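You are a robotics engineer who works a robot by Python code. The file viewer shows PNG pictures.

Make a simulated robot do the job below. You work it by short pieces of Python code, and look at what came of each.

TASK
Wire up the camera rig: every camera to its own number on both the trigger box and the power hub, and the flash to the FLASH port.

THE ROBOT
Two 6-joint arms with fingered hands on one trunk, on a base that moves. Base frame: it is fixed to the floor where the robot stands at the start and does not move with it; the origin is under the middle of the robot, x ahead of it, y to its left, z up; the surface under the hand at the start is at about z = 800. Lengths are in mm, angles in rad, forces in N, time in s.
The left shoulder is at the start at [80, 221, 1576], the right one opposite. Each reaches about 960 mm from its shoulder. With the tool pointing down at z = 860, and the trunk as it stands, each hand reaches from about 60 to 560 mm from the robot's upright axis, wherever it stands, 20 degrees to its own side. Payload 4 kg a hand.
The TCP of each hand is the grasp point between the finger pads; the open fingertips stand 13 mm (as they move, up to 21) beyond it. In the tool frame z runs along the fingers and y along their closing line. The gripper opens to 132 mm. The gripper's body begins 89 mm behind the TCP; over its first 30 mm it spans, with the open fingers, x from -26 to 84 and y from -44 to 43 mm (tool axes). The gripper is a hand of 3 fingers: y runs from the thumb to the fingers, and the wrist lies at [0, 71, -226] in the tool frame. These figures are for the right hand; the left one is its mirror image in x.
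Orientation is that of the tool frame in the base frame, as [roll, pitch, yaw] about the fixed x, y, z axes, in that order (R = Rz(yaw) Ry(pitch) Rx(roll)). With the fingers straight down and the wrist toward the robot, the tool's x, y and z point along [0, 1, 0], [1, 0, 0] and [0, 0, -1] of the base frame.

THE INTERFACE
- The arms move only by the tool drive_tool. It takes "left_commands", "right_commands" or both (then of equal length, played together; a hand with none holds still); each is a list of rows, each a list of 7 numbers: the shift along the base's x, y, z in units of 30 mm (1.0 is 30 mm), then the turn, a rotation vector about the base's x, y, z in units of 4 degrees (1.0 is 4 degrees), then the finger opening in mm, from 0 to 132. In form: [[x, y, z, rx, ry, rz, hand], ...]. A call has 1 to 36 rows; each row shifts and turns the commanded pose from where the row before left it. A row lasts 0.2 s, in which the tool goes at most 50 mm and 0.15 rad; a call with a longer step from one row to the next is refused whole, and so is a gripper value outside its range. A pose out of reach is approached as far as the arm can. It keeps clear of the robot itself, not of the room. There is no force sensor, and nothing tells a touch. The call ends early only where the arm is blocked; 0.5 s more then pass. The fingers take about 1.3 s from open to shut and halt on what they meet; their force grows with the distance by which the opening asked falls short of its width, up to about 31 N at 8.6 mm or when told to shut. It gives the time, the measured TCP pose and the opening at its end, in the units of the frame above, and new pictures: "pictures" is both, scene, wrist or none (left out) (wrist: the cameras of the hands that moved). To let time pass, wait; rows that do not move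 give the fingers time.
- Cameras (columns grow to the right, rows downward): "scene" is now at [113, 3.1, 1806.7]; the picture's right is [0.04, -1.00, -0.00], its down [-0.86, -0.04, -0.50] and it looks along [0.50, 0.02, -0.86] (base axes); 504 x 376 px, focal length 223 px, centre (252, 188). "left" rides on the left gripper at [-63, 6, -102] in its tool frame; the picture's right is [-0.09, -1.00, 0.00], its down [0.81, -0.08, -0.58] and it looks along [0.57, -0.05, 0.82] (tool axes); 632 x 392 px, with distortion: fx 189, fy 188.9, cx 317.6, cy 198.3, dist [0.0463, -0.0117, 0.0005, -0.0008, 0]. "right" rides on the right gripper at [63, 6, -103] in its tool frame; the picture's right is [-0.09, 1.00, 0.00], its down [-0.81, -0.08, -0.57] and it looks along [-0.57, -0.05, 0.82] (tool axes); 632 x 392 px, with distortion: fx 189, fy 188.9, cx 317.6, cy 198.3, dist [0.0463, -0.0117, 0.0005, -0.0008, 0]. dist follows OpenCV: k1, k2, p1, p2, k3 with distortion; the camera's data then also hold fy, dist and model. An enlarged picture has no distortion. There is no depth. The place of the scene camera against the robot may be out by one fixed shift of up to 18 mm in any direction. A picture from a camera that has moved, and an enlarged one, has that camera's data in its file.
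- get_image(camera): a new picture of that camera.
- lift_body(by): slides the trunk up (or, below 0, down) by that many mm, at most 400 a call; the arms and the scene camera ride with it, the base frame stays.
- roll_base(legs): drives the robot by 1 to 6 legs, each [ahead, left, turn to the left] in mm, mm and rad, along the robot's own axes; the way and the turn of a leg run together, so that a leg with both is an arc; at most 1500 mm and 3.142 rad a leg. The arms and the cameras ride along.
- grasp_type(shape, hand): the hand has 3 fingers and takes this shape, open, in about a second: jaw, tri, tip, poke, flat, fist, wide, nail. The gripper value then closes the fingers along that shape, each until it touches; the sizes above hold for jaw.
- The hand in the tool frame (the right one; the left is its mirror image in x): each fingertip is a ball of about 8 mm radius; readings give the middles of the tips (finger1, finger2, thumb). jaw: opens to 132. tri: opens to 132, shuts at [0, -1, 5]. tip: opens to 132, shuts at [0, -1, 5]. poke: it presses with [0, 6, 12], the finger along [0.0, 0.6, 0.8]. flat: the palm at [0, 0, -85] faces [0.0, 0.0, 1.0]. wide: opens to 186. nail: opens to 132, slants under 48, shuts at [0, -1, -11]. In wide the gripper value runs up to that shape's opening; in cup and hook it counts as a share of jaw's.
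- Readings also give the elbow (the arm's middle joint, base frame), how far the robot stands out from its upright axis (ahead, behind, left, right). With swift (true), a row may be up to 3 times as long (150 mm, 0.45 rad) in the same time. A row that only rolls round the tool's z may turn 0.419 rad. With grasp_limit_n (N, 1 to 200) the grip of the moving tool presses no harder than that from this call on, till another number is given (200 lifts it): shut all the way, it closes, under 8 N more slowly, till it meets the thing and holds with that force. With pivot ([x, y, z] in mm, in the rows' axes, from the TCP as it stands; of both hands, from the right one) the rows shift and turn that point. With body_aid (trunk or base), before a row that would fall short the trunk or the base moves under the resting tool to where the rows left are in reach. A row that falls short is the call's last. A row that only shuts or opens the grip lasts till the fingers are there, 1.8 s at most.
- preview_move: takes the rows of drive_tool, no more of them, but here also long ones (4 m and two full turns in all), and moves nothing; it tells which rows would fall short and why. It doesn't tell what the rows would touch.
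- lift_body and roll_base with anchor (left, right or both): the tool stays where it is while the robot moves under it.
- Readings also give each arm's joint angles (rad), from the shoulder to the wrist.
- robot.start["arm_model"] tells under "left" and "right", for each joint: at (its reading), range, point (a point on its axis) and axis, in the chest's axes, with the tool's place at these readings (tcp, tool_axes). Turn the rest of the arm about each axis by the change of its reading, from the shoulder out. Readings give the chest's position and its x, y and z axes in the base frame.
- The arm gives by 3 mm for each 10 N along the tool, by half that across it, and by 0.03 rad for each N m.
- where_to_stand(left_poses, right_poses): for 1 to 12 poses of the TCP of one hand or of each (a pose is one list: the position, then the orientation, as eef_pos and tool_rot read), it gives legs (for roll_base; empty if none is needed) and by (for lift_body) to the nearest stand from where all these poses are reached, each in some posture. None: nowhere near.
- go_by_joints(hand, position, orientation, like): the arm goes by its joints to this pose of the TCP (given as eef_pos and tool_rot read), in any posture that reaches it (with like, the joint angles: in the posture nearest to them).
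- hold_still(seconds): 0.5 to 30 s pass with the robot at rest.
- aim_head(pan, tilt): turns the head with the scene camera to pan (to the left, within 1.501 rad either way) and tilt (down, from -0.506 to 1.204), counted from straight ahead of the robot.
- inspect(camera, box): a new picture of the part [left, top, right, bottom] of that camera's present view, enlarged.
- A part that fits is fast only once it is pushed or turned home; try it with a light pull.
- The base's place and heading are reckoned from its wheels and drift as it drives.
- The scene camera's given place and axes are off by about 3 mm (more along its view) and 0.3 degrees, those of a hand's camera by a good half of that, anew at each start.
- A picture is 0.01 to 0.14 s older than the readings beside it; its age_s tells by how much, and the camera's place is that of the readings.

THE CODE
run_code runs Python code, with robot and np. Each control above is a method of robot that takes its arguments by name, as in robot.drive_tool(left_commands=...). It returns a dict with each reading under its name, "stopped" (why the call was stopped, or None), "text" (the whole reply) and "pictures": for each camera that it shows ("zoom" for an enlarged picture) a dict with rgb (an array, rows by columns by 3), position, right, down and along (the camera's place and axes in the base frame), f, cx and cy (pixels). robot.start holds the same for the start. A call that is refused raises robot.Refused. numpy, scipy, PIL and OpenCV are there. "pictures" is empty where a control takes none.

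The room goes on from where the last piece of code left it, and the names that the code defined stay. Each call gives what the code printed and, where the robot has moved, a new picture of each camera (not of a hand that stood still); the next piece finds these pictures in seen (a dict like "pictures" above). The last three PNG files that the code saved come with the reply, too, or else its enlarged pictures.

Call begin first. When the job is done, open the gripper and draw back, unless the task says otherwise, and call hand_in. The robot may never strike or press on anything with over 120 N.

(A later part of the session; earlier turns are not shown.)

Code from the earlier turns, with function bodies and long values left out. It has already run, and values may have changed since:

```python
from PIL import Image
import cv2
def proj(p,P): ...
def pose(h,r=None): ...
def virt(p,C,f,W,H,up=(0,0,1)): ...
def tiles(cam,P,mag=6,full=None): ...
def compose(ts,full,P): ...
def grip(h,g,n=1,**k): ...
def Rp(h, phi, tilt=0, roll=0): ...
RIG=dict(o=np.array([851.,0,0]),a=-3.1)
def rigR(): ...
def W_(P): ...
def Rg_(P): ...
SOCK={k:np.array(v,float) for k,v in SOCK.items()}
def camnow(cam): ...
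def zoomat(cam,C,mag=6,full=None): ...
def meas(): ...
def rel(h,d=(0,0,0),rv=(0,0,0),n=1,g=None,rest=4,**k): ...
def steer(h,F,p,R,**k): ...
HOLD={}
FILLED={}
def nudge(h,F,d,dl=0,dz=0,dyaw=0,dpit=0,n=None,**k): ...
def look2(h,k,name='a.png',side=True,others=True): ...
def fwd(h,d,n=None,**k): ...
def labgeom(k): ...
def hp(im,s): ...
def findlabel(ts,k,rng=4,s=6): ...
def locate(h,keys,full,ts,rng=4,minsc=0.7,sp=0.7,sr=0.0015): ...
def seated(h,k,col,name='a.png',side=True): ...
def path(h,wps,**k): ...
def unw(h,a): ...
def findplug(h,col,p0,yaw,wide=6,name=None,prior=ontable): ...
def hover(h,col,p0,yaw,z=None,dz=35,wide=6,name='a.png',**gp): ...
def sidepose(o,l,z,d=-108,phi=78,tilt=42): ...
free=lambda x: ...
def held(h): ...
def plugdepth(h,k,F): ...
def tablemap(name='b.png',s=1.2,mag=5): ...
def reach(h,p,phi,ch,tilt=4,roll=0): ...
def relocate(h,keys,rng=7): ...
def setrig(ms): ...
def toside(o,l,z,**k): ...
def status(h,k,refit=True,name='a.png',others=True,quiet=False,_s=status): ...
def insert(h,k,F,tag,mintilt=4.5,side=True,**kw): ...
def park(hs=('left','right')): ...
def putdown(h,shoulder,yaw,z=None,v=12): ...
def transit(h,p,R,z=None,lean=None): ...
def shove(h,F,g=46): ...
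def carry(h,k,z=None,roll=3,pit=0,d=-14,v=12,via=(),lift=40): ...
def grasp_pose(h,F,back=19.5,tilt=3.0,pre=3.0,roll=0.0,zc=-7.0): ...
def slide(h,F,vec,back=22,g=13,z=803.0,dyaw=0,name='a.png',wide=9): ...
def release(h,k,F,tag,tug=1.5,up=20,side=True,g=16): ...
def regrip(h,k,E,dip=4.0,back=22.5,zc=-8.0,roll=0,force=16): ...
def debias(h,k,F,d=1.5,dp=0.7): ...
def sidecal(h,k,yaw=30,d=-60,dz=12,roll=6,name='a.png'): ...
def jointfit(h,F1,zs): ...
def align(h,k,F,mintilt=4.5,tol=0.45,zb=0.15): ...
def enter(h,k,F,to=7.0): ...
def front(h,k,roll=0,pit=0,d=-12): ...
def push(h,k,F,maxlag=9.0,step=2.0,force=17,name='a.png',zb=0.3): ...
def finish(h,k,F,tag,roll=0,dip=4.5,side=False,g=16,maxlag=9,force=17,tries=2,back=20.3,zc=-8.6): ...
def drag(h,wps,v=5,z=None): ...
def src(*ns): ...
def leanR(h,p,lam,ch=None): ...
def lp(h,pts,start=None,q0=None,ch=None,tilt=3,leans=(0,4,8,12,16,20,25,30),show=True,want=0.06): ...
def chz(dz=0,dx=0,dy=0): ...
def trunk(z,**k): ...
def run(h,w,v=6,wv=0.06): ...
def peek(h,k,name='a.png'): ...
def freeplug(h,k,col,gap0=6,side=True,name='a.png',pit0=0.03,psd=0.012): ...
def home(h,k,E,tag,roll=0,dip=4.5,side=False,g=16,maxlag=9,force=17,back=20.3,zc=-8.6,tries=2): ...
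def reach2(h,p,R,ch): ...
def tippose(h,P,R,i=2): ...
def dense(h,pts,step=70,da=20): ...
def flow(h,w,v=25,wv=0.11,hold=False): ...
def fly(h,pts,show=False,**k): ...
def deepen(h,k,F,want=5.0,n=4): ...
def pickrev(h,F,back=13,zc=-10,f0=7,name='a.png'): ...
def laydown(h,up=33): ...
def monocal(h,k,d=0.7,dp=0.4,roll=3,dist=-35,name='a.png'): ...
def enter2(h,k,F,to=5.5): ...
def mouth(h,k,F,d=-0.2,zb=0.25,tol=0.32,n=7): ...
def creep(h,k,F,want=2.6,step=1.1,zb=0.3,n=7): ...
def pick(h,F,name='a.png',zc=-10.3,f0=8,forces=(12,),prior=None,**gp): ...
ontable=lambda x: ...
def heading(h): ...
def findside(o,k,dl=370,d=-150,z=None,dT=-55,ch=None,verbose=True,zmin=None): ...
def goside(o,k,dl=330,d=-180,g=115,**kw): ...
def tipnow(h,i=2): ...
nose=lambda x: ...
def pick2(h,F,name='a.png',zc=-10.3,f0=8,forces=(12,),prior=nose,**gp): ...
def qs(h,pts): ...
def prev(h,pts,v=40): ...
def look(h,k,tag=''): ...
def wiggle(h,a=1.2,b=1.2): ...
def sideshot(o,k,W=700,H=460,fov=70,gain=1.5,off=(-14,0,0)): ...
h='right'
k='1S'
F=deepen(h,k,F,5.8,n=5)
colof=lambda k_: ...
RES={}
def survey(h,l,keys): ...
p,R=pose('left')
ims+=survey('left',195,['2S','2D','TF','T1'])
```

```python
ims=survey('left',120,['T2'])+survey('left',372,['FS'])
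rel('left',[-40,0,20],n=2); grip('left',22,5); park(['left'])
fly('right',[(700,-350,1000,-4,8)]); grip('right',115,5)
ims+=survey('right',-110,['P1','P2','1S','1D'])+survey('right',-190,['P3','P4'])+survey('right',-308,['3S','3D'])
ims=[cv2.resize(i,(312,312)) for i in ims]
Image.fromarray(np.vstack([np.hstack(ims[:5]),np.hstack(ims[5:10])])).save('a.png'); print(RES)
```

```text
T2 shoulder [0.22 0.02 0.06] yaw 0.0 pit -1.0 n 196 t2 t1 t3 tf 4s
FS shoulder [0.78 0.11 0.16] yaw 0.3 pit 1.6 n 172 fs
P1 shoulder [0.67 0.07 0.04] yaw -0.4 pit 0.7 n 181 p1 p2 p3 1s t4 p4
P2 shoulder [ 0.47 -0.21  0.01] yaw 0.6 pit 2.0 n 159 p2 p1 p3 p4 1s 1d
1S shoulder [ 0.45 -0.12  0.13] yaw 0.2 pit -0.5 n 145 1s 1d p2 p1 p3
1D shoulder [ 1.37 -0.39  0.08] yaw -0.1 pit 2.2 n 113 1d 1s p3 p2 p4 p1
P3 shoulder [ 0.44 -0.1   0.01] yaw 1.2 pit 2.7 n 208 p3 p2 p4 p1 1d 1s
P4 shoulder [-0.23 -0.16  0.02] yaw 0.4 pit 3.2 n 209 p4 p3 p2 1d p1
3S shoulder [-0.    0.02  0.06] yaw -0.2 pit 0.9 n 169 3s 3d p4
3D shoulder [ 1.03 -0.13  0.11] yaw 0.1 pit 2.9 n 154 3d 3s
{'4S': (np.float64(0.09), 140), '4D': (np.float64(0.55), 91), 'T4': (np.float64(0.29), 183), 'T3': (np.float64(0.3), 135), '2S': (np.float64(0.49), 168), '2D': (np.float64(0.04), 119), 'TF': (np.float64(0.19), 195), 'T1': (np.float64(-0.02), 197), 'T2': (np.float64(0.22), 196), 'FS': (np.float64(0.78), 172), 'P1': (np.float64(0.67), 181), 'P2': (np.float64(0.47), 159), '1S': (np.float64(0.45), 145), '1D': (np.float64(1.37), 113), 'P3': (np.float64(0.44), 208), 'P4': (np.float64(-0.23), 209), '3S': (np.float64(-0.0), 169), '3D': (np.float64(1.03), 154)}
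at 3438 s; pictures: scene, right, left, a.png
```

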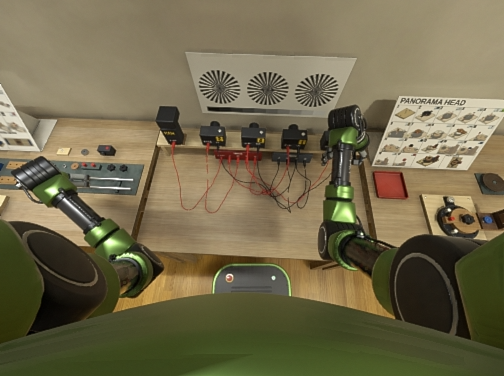

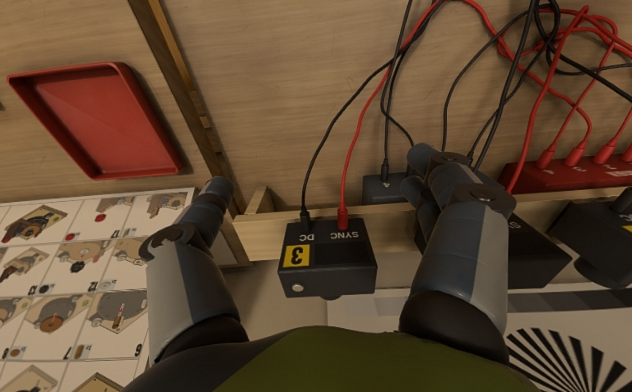

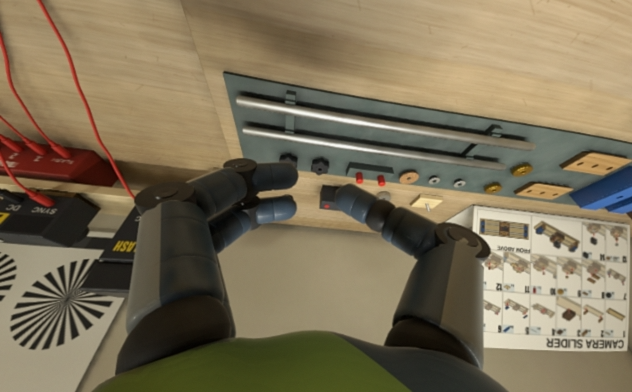

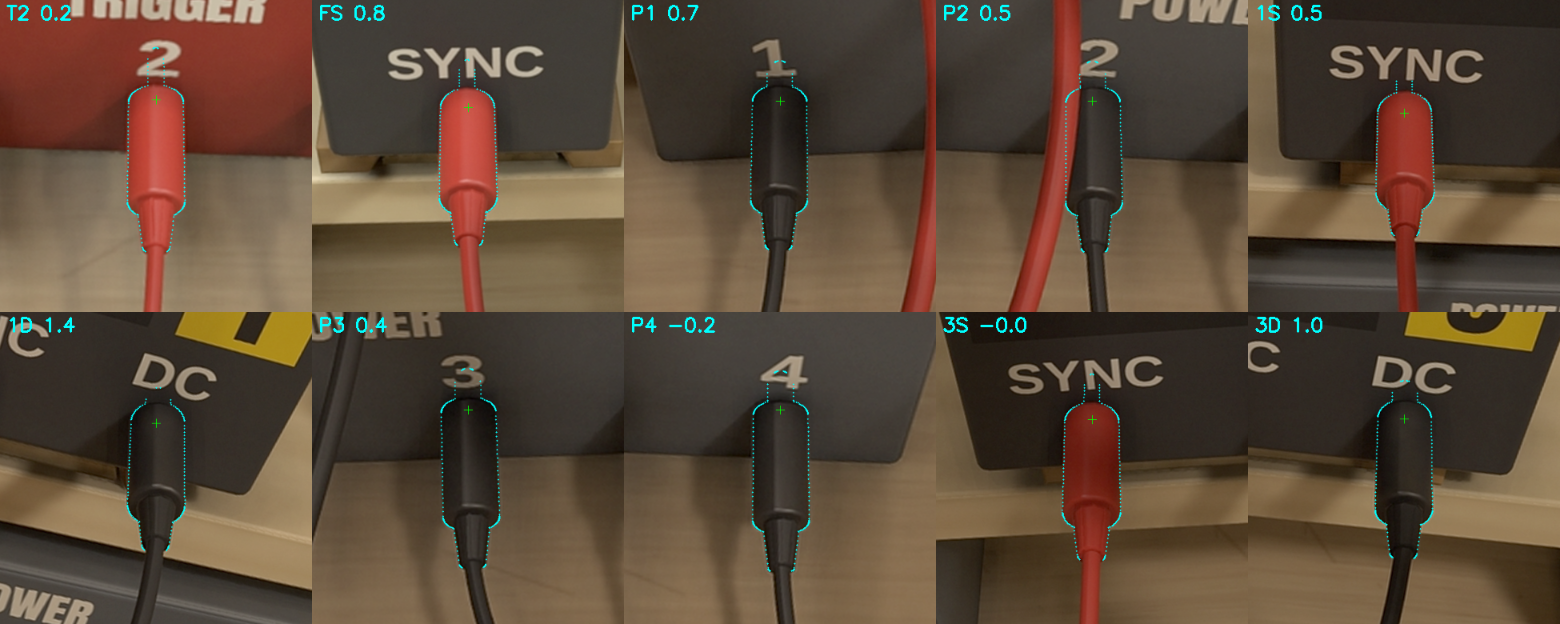

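```python
def shot(o,P,fov,W=760,H=420,gain=1.8,up=None):
    z=zoomat(o,P,6); v=virt(z,P,W*np.linalg.norm(P-z['position'])/fov,W,H,**({} if up is None else dict(up=up))); return np.clip(v['rgb']*gain,0,255).astype(np.uint8).copy()
h='right'; grip(h,100,2)
q=W_([-62,-225,985]); fly(h,[(q[0],q[1],q[2],RIG['a'],0)],show=True); print(Rg_(camnow(h)['position']))
a=shot(h,W_(SOCK['P4']+[-14,20,0]),90,W=1100,H=640,gain=2.0,up=rigR()[:,0]); Image.fromarray(a).save('a.png')
a=shot(h,W_(SOCK['P2']+[-14,20,0]),90,W=1100,H=640,gain=2.0,up=rigR()[:,0]); Image.fromarray(a).save('b.png')
```

```text
lean/marg/elbow 0/0.20/e1.6 0/0.16/e1.5
[-124.78 -218.91 1091.58]
at 3442 s; pictures: scene, right, a.png, b.png
```

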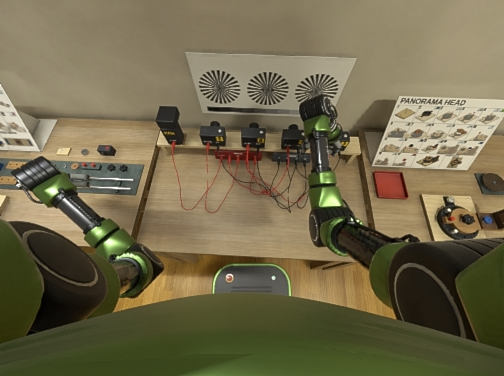

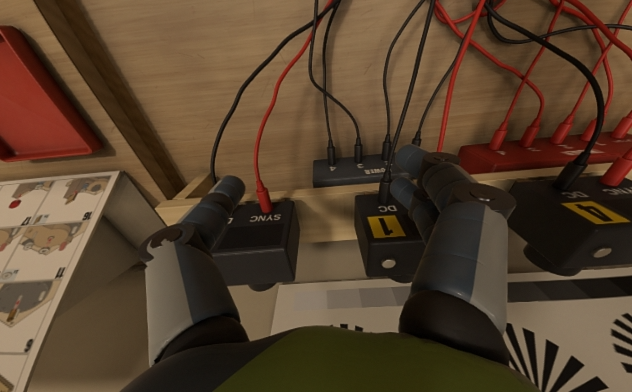

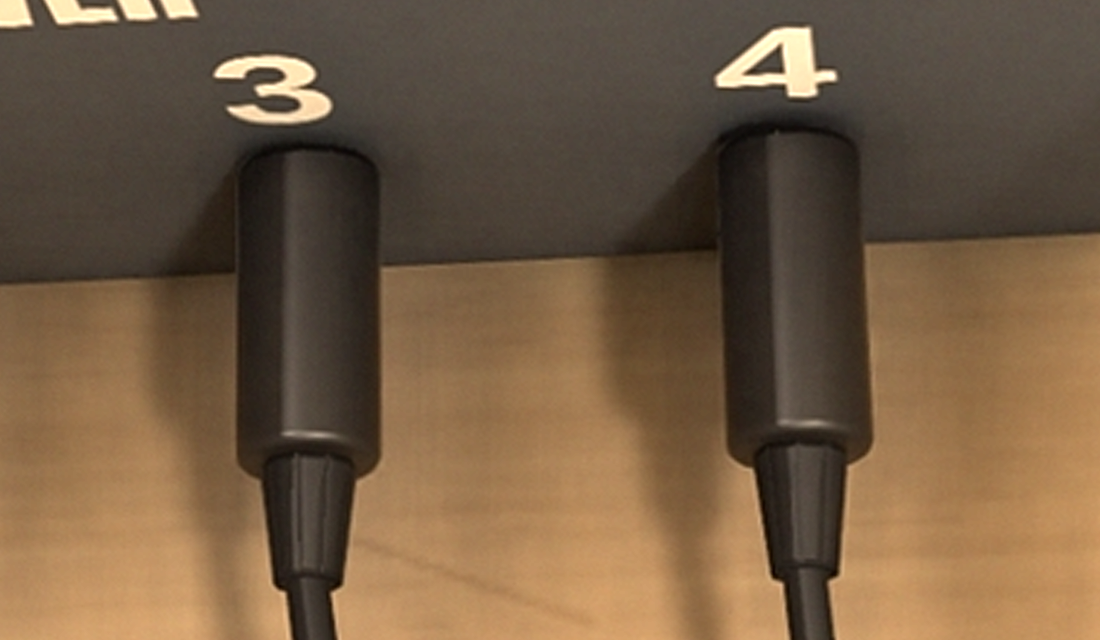

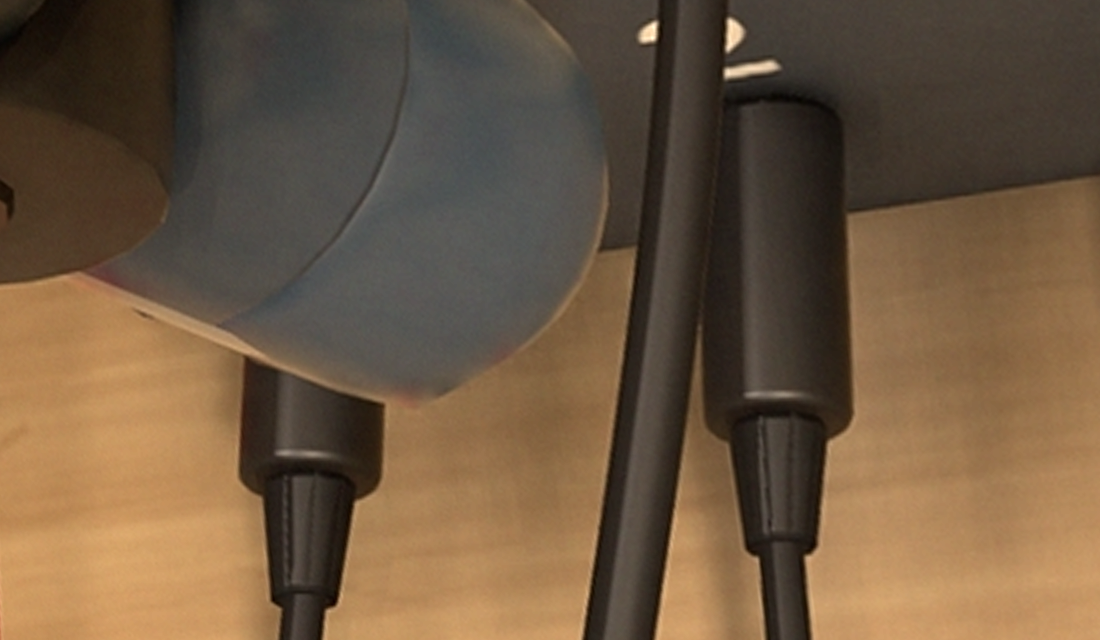

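```python
rel(h,rigR()@[-40,0,25],n=3); grip(h,22,5); trunk(1580,anchor='right')
q=W_([-95,-262,1025]); pts=[(q[0]-20,q[1]+10,1020,-60,0),(q[0],q[1],q[2],-125,0)]
qs(h,pts); prev(h,pts)
```

```text
chest [205.0, 49.1, 1578.3]
lean/marg/elbow 0/0.09/e1.5 16/0.08/e1.6 30/0.12/e1.8 30/0.06/e1.8 36/0.12/e1.8 36/0.14/e1.8 30/0.07/e1.7
[ 733. -228. 1012.  -22.] [-0.03  0.25  0.    1.46 -0.69 -1.92 -1.32] 0.086 1.81
[ 727. -237. 1016.  -41.] [-0.01  0.13  0.    1.64 -0.59 -1.93 -0.93] 0.074 1.93
[ 721. -246. 1020.  -60.] [ 0.04  0.02  0.    1.77 -0.43 -1.87 -0.57] 0.086 1.87
[ 726. -249. 1021.  -76.] [ 0.09  0.05  0.    1.75 -0.27 -1.94 -0.35] 0.064 1.9
[ 731. -251. 1022.  -92.] [ 0.14  0.01  0.    1.79 -0.09 -1.87 -0.1 ] 0.083 1.87
[ 736. -254. 1023. -109.] [ 0.2   0.03  0.    1.77  0.1  -1.87  0.12] 0.134 1.87
[ 741. -256. 1024. -125.] [ 0.24  0.09  0.    1.71  0.28 -1.94  0.37] 0.068 1.9
22 every row is in reach
right fingertips at the last pose, as now bent (base frame): [[755.0, -256.0, 1046.0], [743.0, -276.0, 1041.0], [721.0, -244.0, 1027.0]]
at 3448 s; pictures: scene, right, left
```

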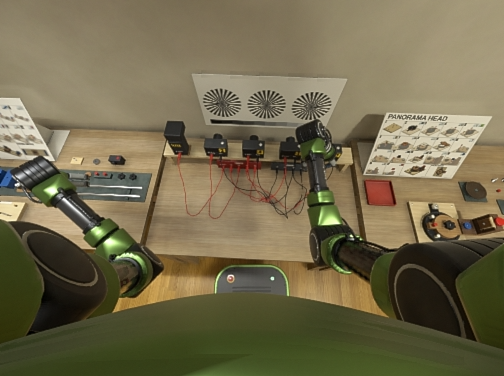

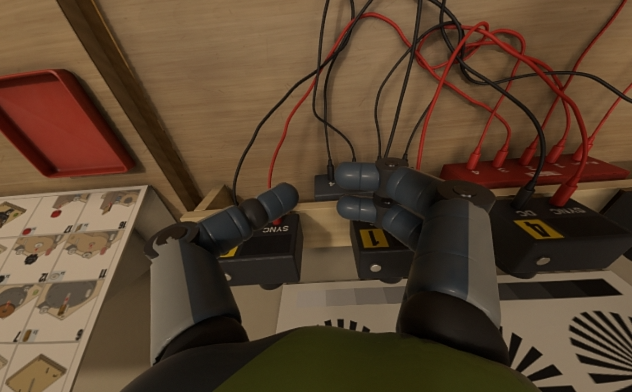

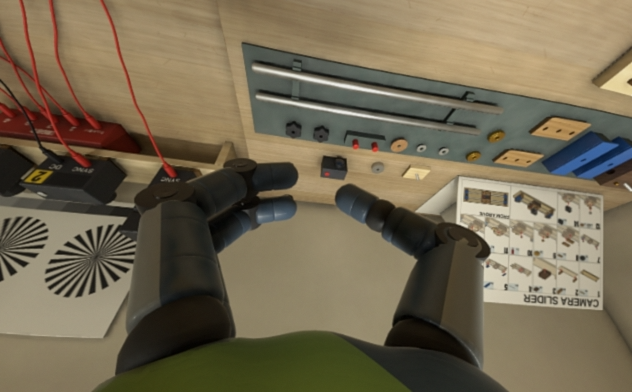

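```python
pts=[(*W_([-100,-222,0])[:2],1050,RIG['a'],0),(*W_([15,-222,0])[:2],1050,RIG['a'],0)]
qs(h,pts); prev(h,pts)
z=zoomat('scene',W_([20,-222,960]),5); Image.fromarray(z['rgb']).resize((1008,752),Image.LANCZOS).save('a.png')
full=camnow('scene'); 
for zz in (960,980,1000): print(zz,proj(z,W_([0,-350,zz])))
```

```text
lean/marg/elbow 0/0.16/e1.6 0/0.22/e1.4 0/0.30/e1.1
[ 739. -216. 1050.   -4.] [-0.06  0.24  0.    1.59 -0.72 -1.85 -1.65] 0.159 1.8
[ 796. -220. 1050.   -4.] [-0.05  0.4   0.    1.36 -0.71 -1.79 -1.61] 0.187 1.79
[ 854. -223. 1050.   -4.] [-0.04  0.58  0.    1.07 -0.7  -1.7  -1.55] 0.262 1.7
6 every row is in reach
right fingertips at the last pose, as now bent (base frame): [[843.0, -204.0, 1061.0], [867.0, -205.0, 1062.0], [852.0, -243.0, 1063.0]]
960 [399.87 214.13]
980 [408.38 201.65]
1000 [417.23 188.69]
at 3448 s; pictures: scene, a.png
```

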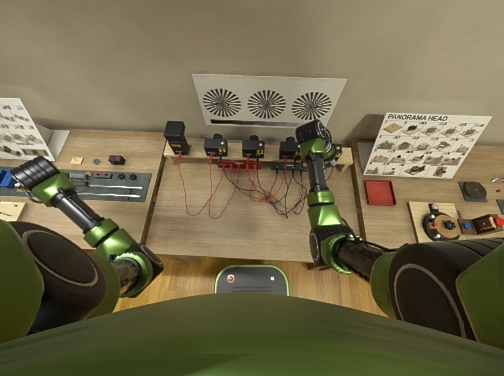

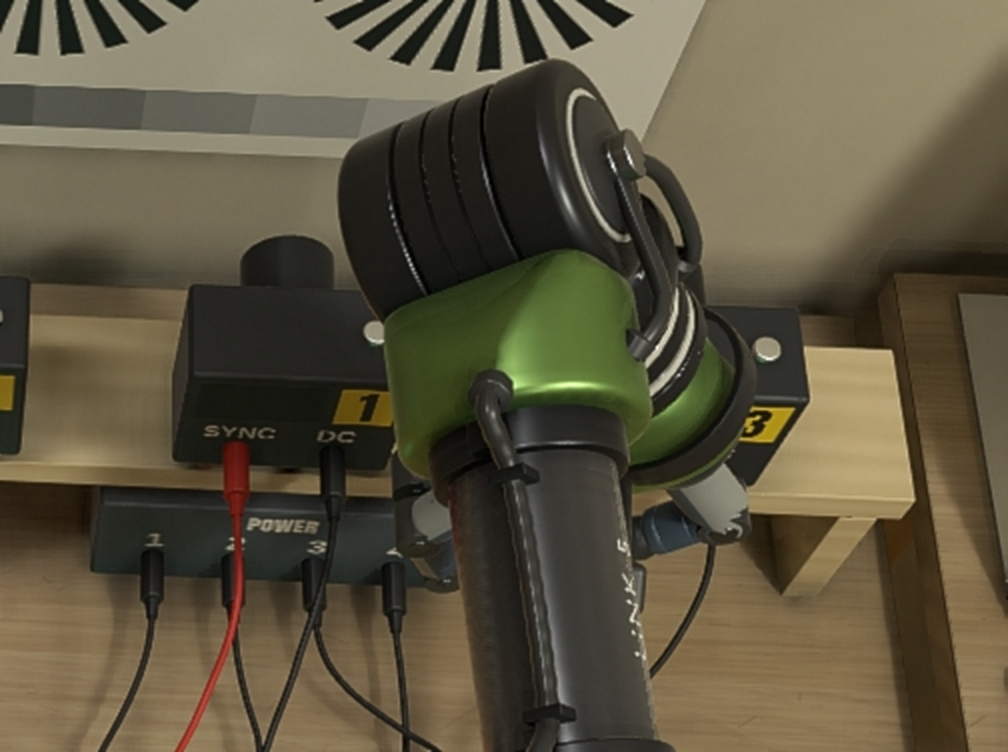

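```python
fly(h,[(*W_([-100,-215,0])[:2],1045,RIG['a'],0),(*W_([0,-215,0])[:2],1045,RIG['a'],0)],v=18,show=True); print(Rg_(camnow(h)['position']))
n_=rigR()[:,0]
Image.fromarray(shot(h,W_(SOCK['P4']+[-14,20,0]),90,W=1100,H=640,gain=2.0,up=n_)).save('a.png')
Image.fromarray(shot(h,W_(SOCK['P2']+[-14,20,0]),90,W=1100,H=640,gain=2.0,up=n_)).save('b.png')
Image.fromarray(np.hstack([shot(h,W_(SOCK['1D']+[-14,20,0]),90,W=760,H=460,gain=1.8,up=n_),shot(h,W_(SOCK['3D']+[-14,20,0]),90,W=760,H=460,gain=1.8,up=n_)])).save('c.png')
```

```text
lean/marg/elbow 0/0.16/e1.6 0/0.21/e1.4 0/0.28/e1.1
[ -65.04 -208.74 1149.66]
at 3452 s; pictures: scene, right, a.png, b.png, c.png
```

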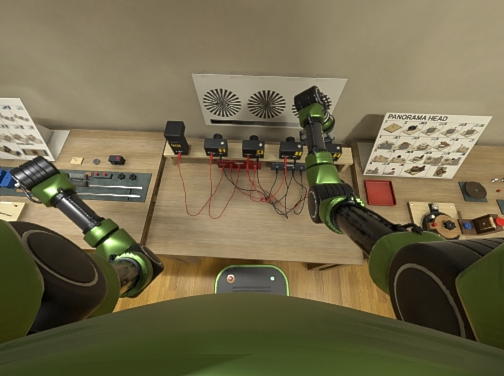

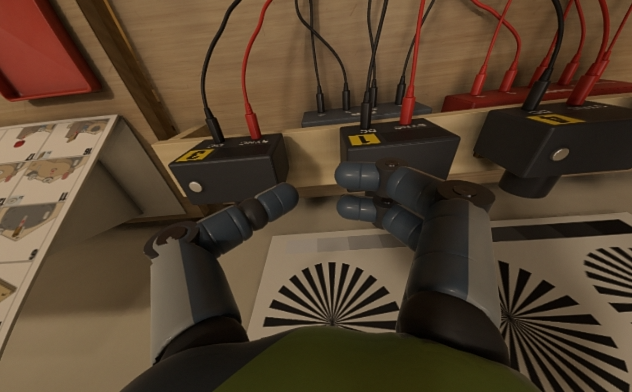

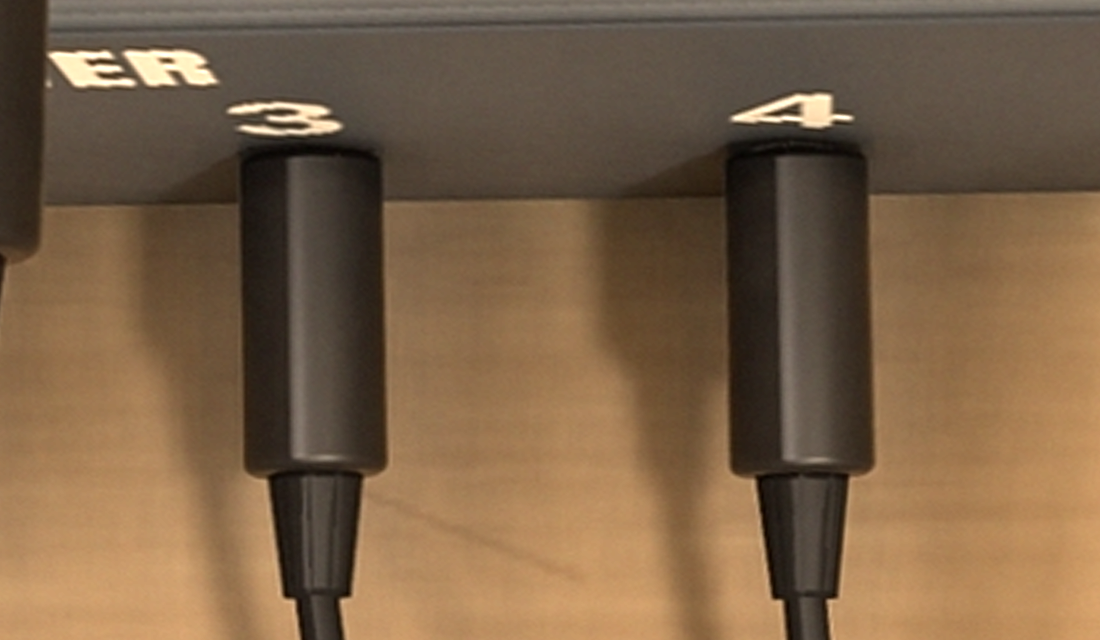

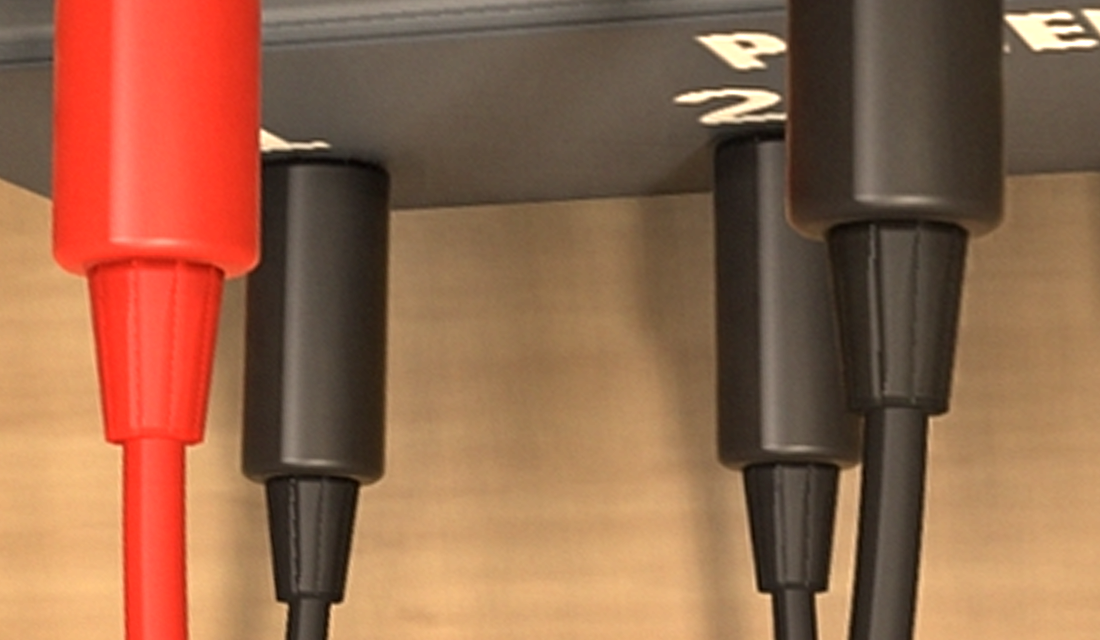

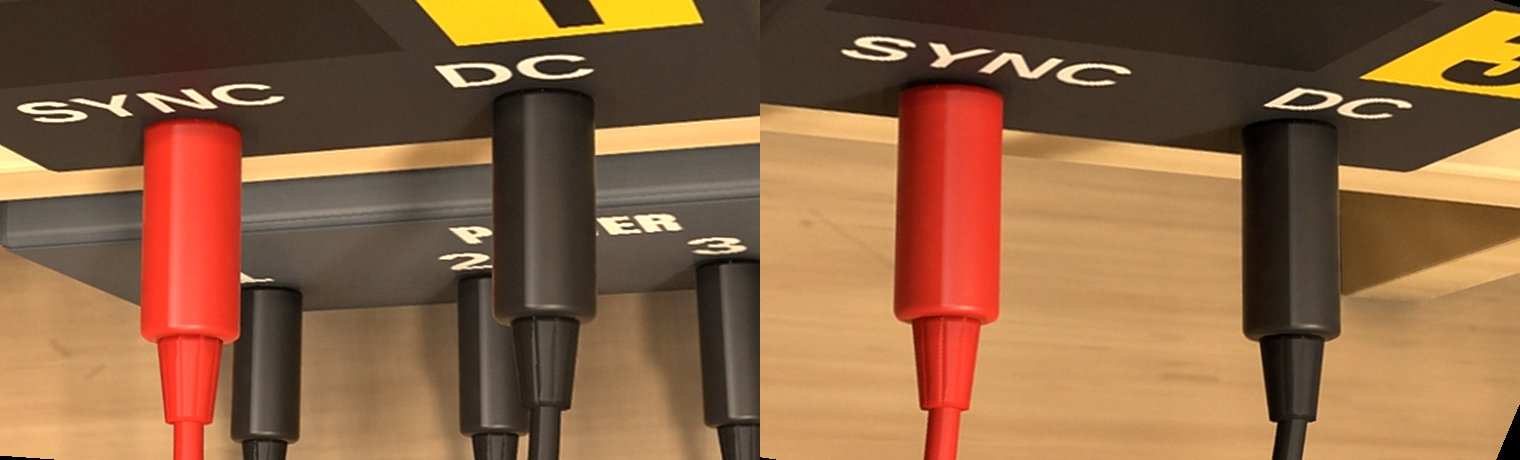

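```python
def rigortho(cam,d0,d1,l0,l1,zz,s,mag=6):
    W=int((l1-l0)*s);H=int((d1-d0)*s); u,w=np.meshgrid(np.arange(W)+.5,np.arange(H)+.5)
    Q=np.stack([d1-w/s,l1-u/s,np.full(u.shape,float(zz))],-1); o=W_([0,0,0]); P=o+Q@rigR().T
    ts,full=tiles(cam,P[::10,::10],mag); return compose(ts,full,P)
im=rigortho('right',-45,12,-225,-70,822.5,10); g=np.clip(im*2.0,0,255).astype(np.uint8); 
for d in range(-45,12,5): cv2.line(g,(0,int((12-d)*10)),(12,int((12-d)*10)),(0,255,255),1); cv2.putText(g,str(d),(14,int((12-d)*10)+4),0,0.4,(0,255,255),1)
Image.fromarray(g).save('a.png')
gr=im.astype(float)
def edge_d(l,dl,da,db,ch=0):
    u=int((-70-l)*10); col=gr[:,u-dl:u+dl+1,ch].mean(1); w=np.arange(len(col)); d=12-(w+.5)/10; m=(d>da)&(d<db); gd=np.abs(np.gradient(cv2.GaussianBlur(col[:,None],(1,9),0)[:,0]))*m; i=gd.argmax(); ww=gd[i-5:i+6]; return (d[i-5:i+6]*ww).sum()/ww.sum()
print('hub edge',[(l,round(edge_d(l,10,-10,2),2)) for l in (-100,-110,-180,-190,-220)])
```

```text
hub edge [(-100, np.float64(-4.17)), (-110, np.float64(-4.18)), (-180, np.float64(-4.08)), (-190, np.float64(-4.09)), (-220, np.float64(-4.03))]
at 3452 s; pictures: a.png
```

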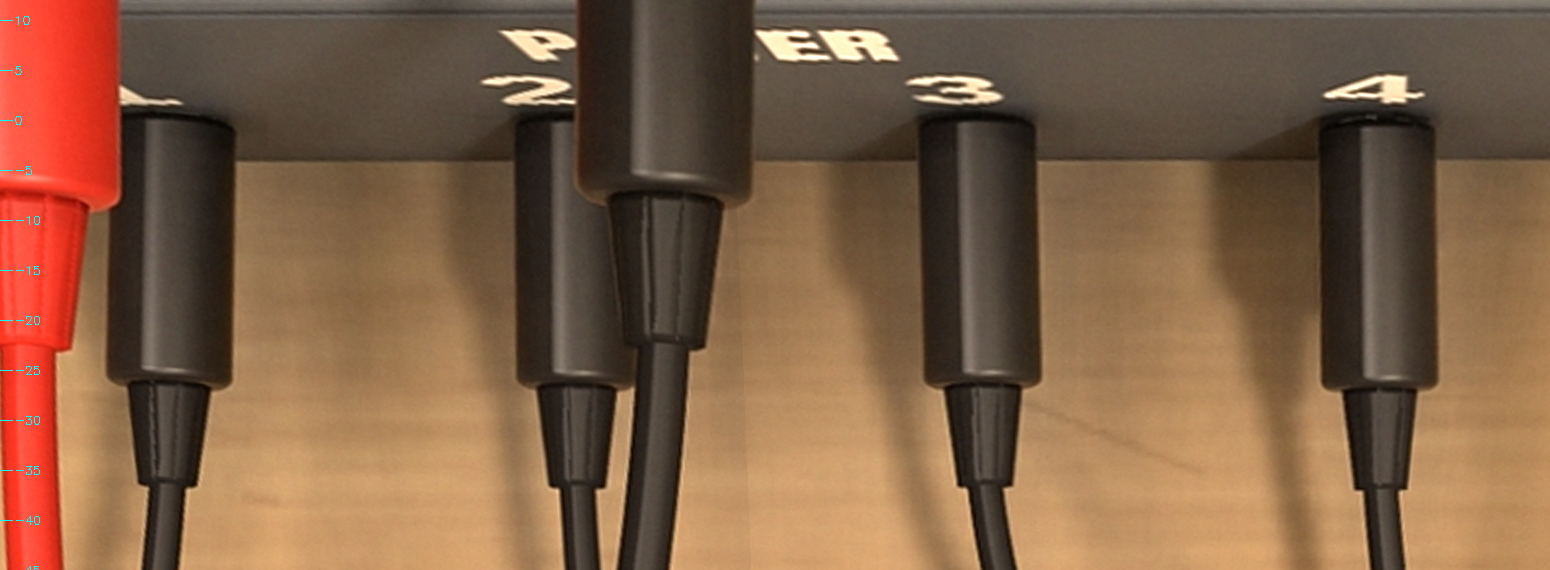

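```python
def strip(cam,l0,l1,zz,s=10,gain=1.7,d0=-42,d1=14):
    im=rigortho(cam,d0,d1,l0,l1,zz,s); g=np.clip(im*gain,0,255).astype(np.uint8).copy()
    for d in range(-40,d1,10): cv2.line(g,(0,int((d1-d)*s)),(12,int((d1-d)*s)),(0,255,255),1)
    return g
U={}
fly(h,[(*W_([0,-313,0])[:2],1045,RIG['a'],0)],v=18); U['3']=strip('right',-345,-270,925.5)
fly(h,[(*W_([0,-143,0])[:2],1045,RIG['a'],0)],v=18); U['1']=strip('right',-175,-100,925.5)
fly(h,[(*W_([-110,-200,0])[:2],1045,RIG['a'],0)],v=20); park(['right'])
h='left'
fly(h,[(*W_([-130,300,0])[:2],1060,RIG['a'],5),(*W_([-100,38,0])[:2],1045,RIG['a'],0),(*W_([0,38,0])[:2],1045,RIG['a'],0)],v=22,show=True); U['4']=strip('left',-5,70,925.5,gain=1.4)
fly(h,[(*W_([0,118,0])[:2],1045,RIG['a'],0)],v=18); U['T']=strip('left',5,200,822.5,s=8,gain=1.4)
fly(h,[(*W_([0,208,0])[:2],1045,RIG['a'],0)],v=18); U['2']=strip('left',165,240,925.5,gain=1.4)
Image.fromarray(np.vstack([np.hstack([U['2'],U['4']]),np.hstack([U['1'],U['3']])])).save('a.png'); Image.fromarray(U['T']).save('b.png')
```

```text
lean/marg/elbow 0/0.51/e1.8 0/0.46/e1.8 0/0.41/e1.8 0/0.36/e1.8 0/0.31/e1.8 0/0.26/e1.7 0/0.17/e1.6 0/0.10/e1.5 4/0.08/e1.5 8/0.09/e1.4 0/0.14/e0.9 0/0.24/e0.5
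at 3487 s; pictures: scene, right, left, a.png, b.png
```

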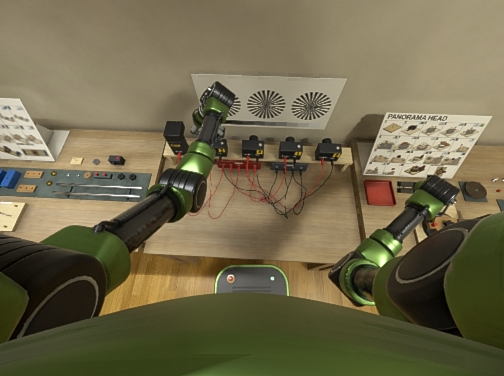

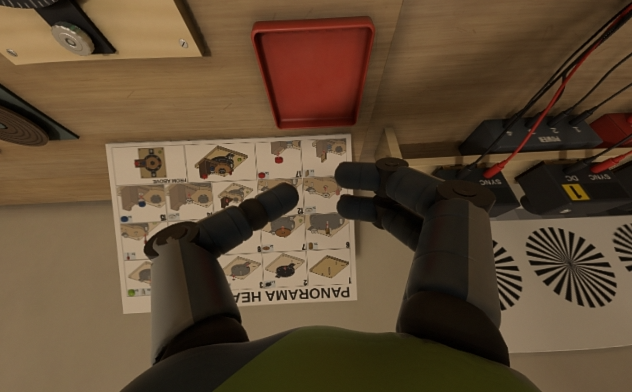

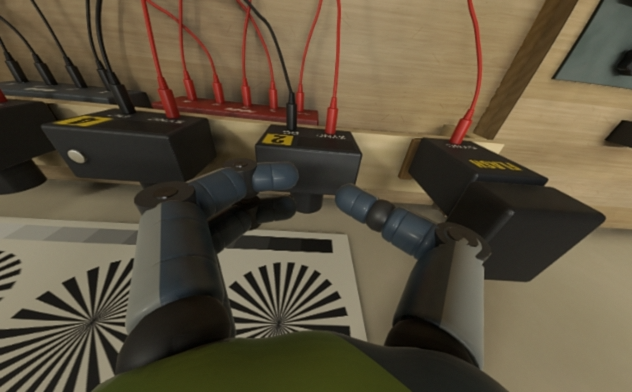

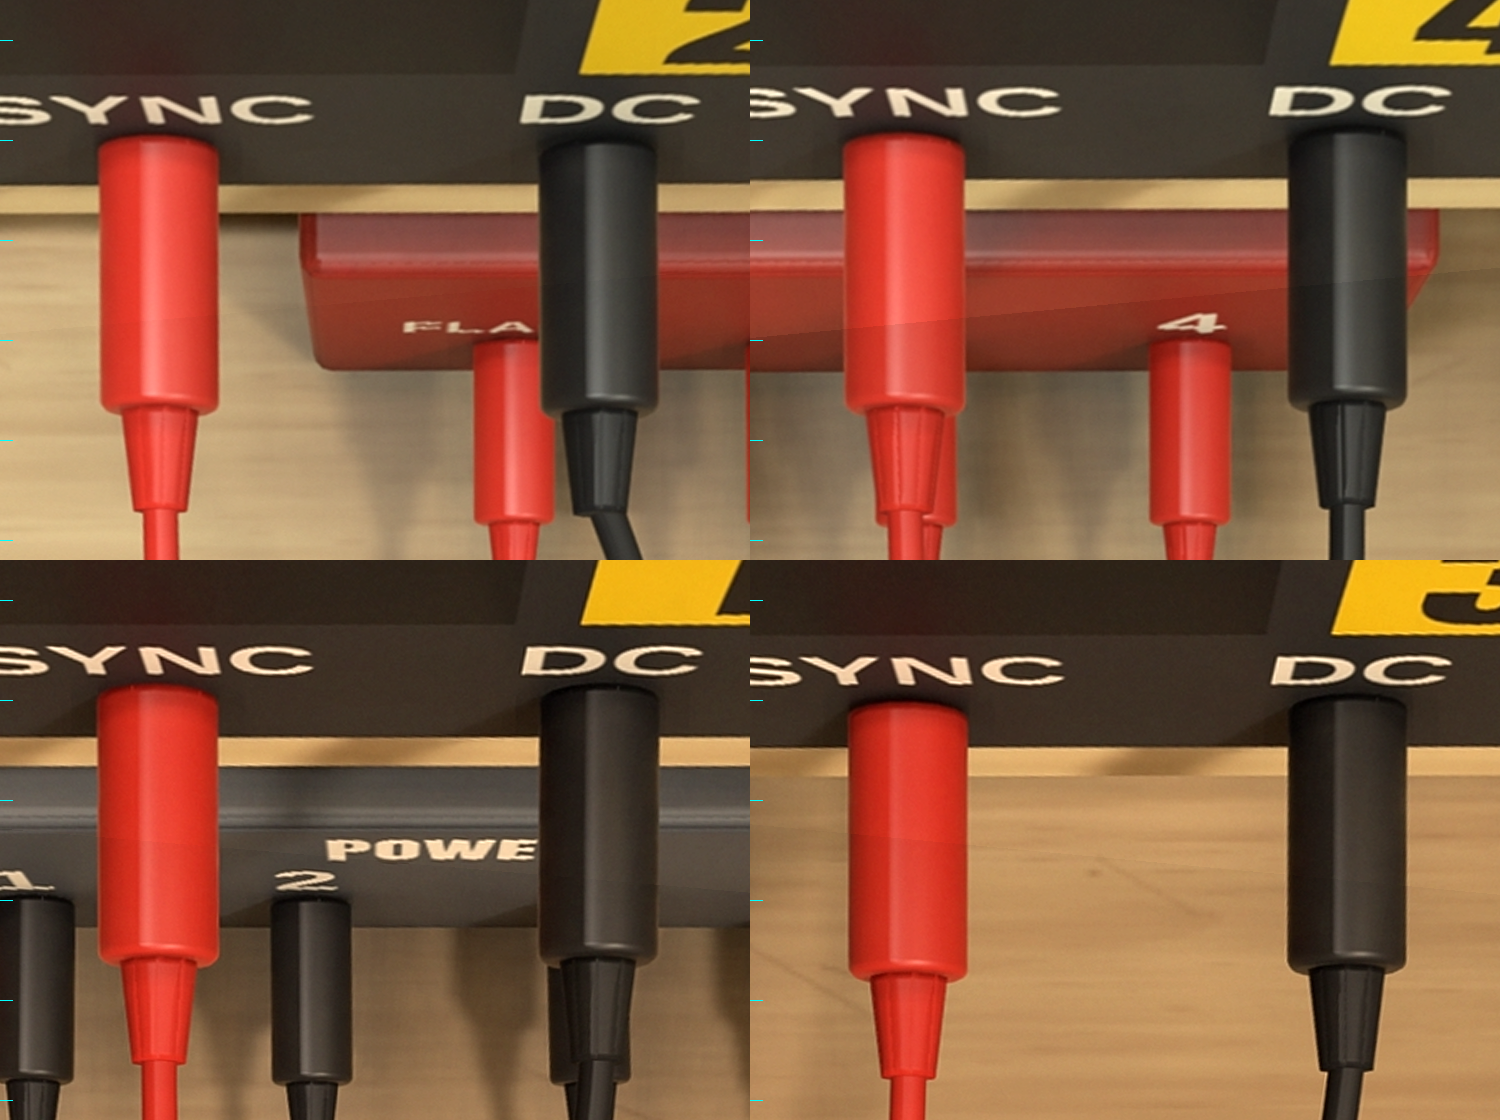

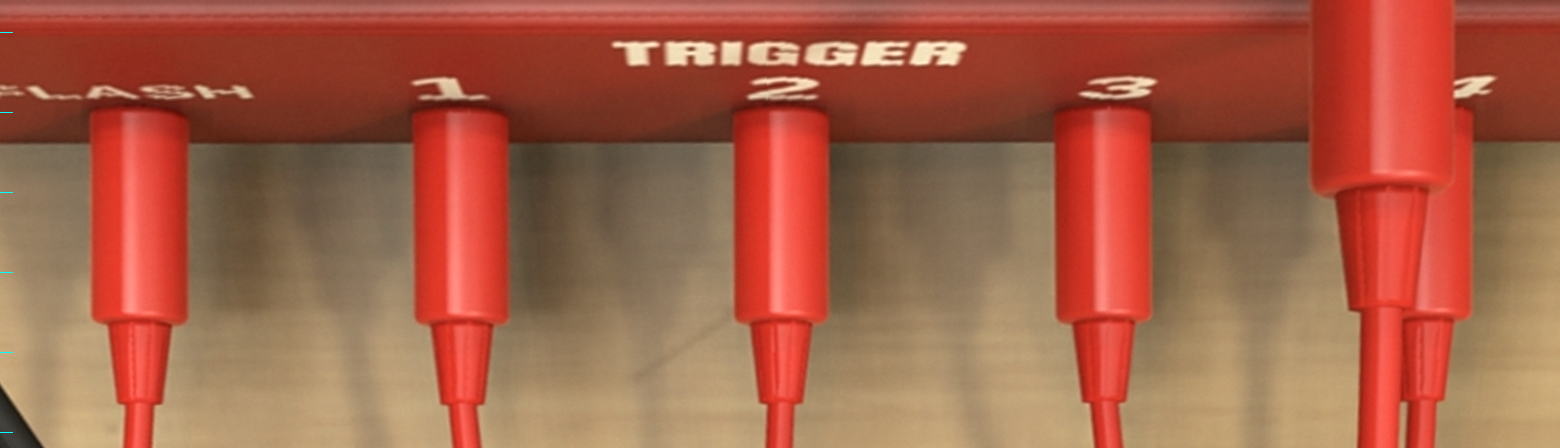

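```python
fly('left',[(*W_([-110,208,0])[:2],1045,RIG['a'],0)],v=20); park(['left'])
trunk(1490)
def over(h,k,roll=0,dip=3,back=22.5,zc=-7.8):
    sg=1 if h=='right' else -1; R=Rp(h,RIG['a']+sg*4.5,dip,sg*roll); n=rigR()[:,0]; S0=W_(SOCK[k]); p=S0-back*n-R@np.array([0,0.2,zc])
    HOLD[h]=dict(col=colof(k),a=R.T@(S0-p),axt=R.T@n); return p,R
def settle(h,k,p,R):
    E=seated(h,k,colof(k),name='c.png',side=False); steer(h,E,p+rigR()@[-3,0,13],R,n=3,g=16); E=seated(h,k,colof(k),name=None,side=False); steer(h,E,p+rigR()@[-1,0,0.5],R,n=3)
    E=freeplug(h,k,colof(k),0.3,side=False,name='b.png',pit0=0.0); return E
def press(h,k,E,roll=0,dip=3,steps=(3.5,3.0)):
    F=regrip(h,k,E,dip=dip,back=22.5,zc=-7.6,roll=roll,force=17); F=look(h,k,'start'); cmd=F['tip'][0]; ims=[F['ov']]
    for s_ in steps: fwd(h,s_); cmd+=s_; F=look(h,k,'cmd %.1f'%cmd); ims.append(F['ov'])
    F['cmd']=cmd; Image.fromarray(np.hstack(ims[:1]+ims[-2:])).save('a.png'); return F
def letgo(h,k,F):
    fwd(h,-max(0,F['cmd']-F['tip'][0]-1.5)); grip(h,16,4); rel(h,rigR()@[-3,0,12],n=3); rel(h,rigR()@[-17,0,8],n=3,g=22); return seated(h,k,colof(k),side=False)
h='right'; k='3S'; p,R=over(h,k)
q=p+rigR()@[-80,0,50]; fly(h,[(q[0],q[1],q[2],1,3)],show=True); path(h,[(p+rigR()@[-20,0,22],R)],v=15); rel(h)
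E=settle(h,k,p,R); print(E['gap'],E['n'])
```

```text
chest [205.6, 47.9, 1491.9]
lean/marg/elbow 0/0.65/e1.6 0/0.56/e1.7 0/0.48/e1.7 0/0.40/e1.7 0/0.31/e1.7
3S shoulder [-0.19 -0.06  0.23] yaw -0.1 pit 1.6 n 174 3s
3S shoulder [-0.15 -0.06  0.16] yaw -0.1 pit 1.0 n 183 3s 1d
plug [-0.11 -0.07  0.16] yaw -0.1 pit 0.7 n 162
0.10976748170422798 162
at 3509 s; pictures: scene, right, left, c.png, b.png
```

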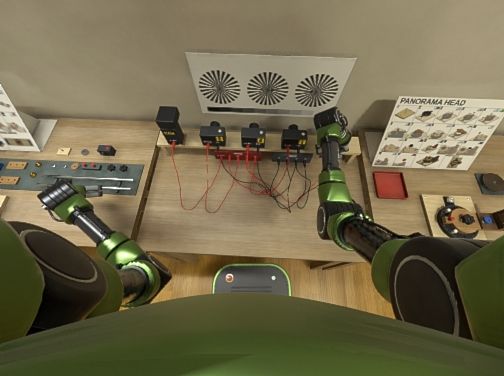

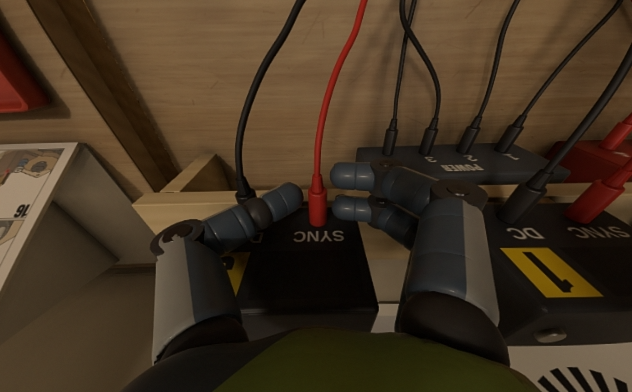

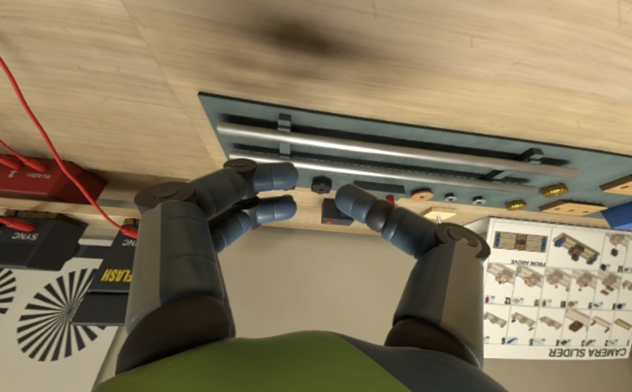

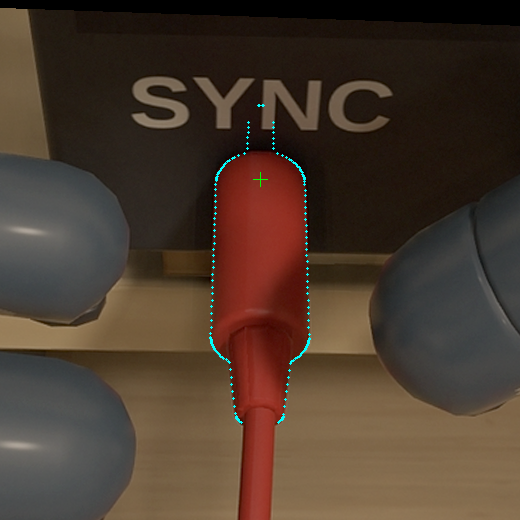

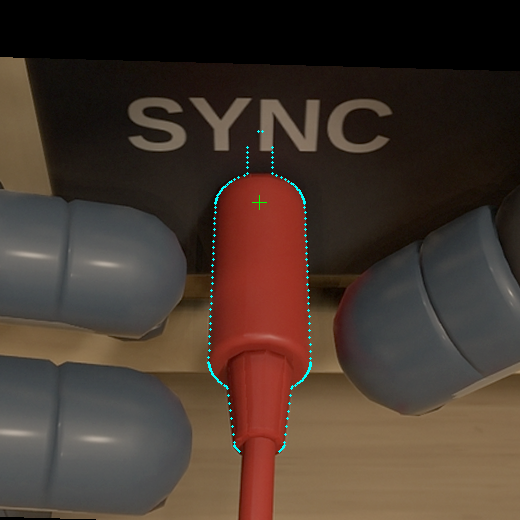

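```python
print(pose('left')[0])
F=press(h,k,E); Image.open('a.png').save('b.png')
E=letgo(h,k,F)
```

```text
[647.5 647.7 942.6]
hold [-22.08  -1.79  -7.05] gap 5.9
3S [13.18 -0.04 -0.1 ] y0.3 p0.1 4
start hand [13.19 -0.04 -0.1 ] ry 0.3 rp 0.1 gap -0.2 yaw -0.6 pit 0.3 n 88 grip 5.9
cmd 16.7 hand [13.56 -0.02 -0.06] ry 0.2 rp -0.1 gap -0.2 yaw -0.9 pit 0.4 n 86 grip 5.9
cmd 19.7 hand [14.72 -0.22 -0.19] ry 0.3 rp -0.2 gap -0.9 yaw -0.5 pit 0.1 n 83 grip 5.9
3S shoulder [ 0.58 -0.05  0.23] yaw -0.3 pit 1.1 n 175 3s
at 3523 s; pictures: scene, right, b.png, a.png
```

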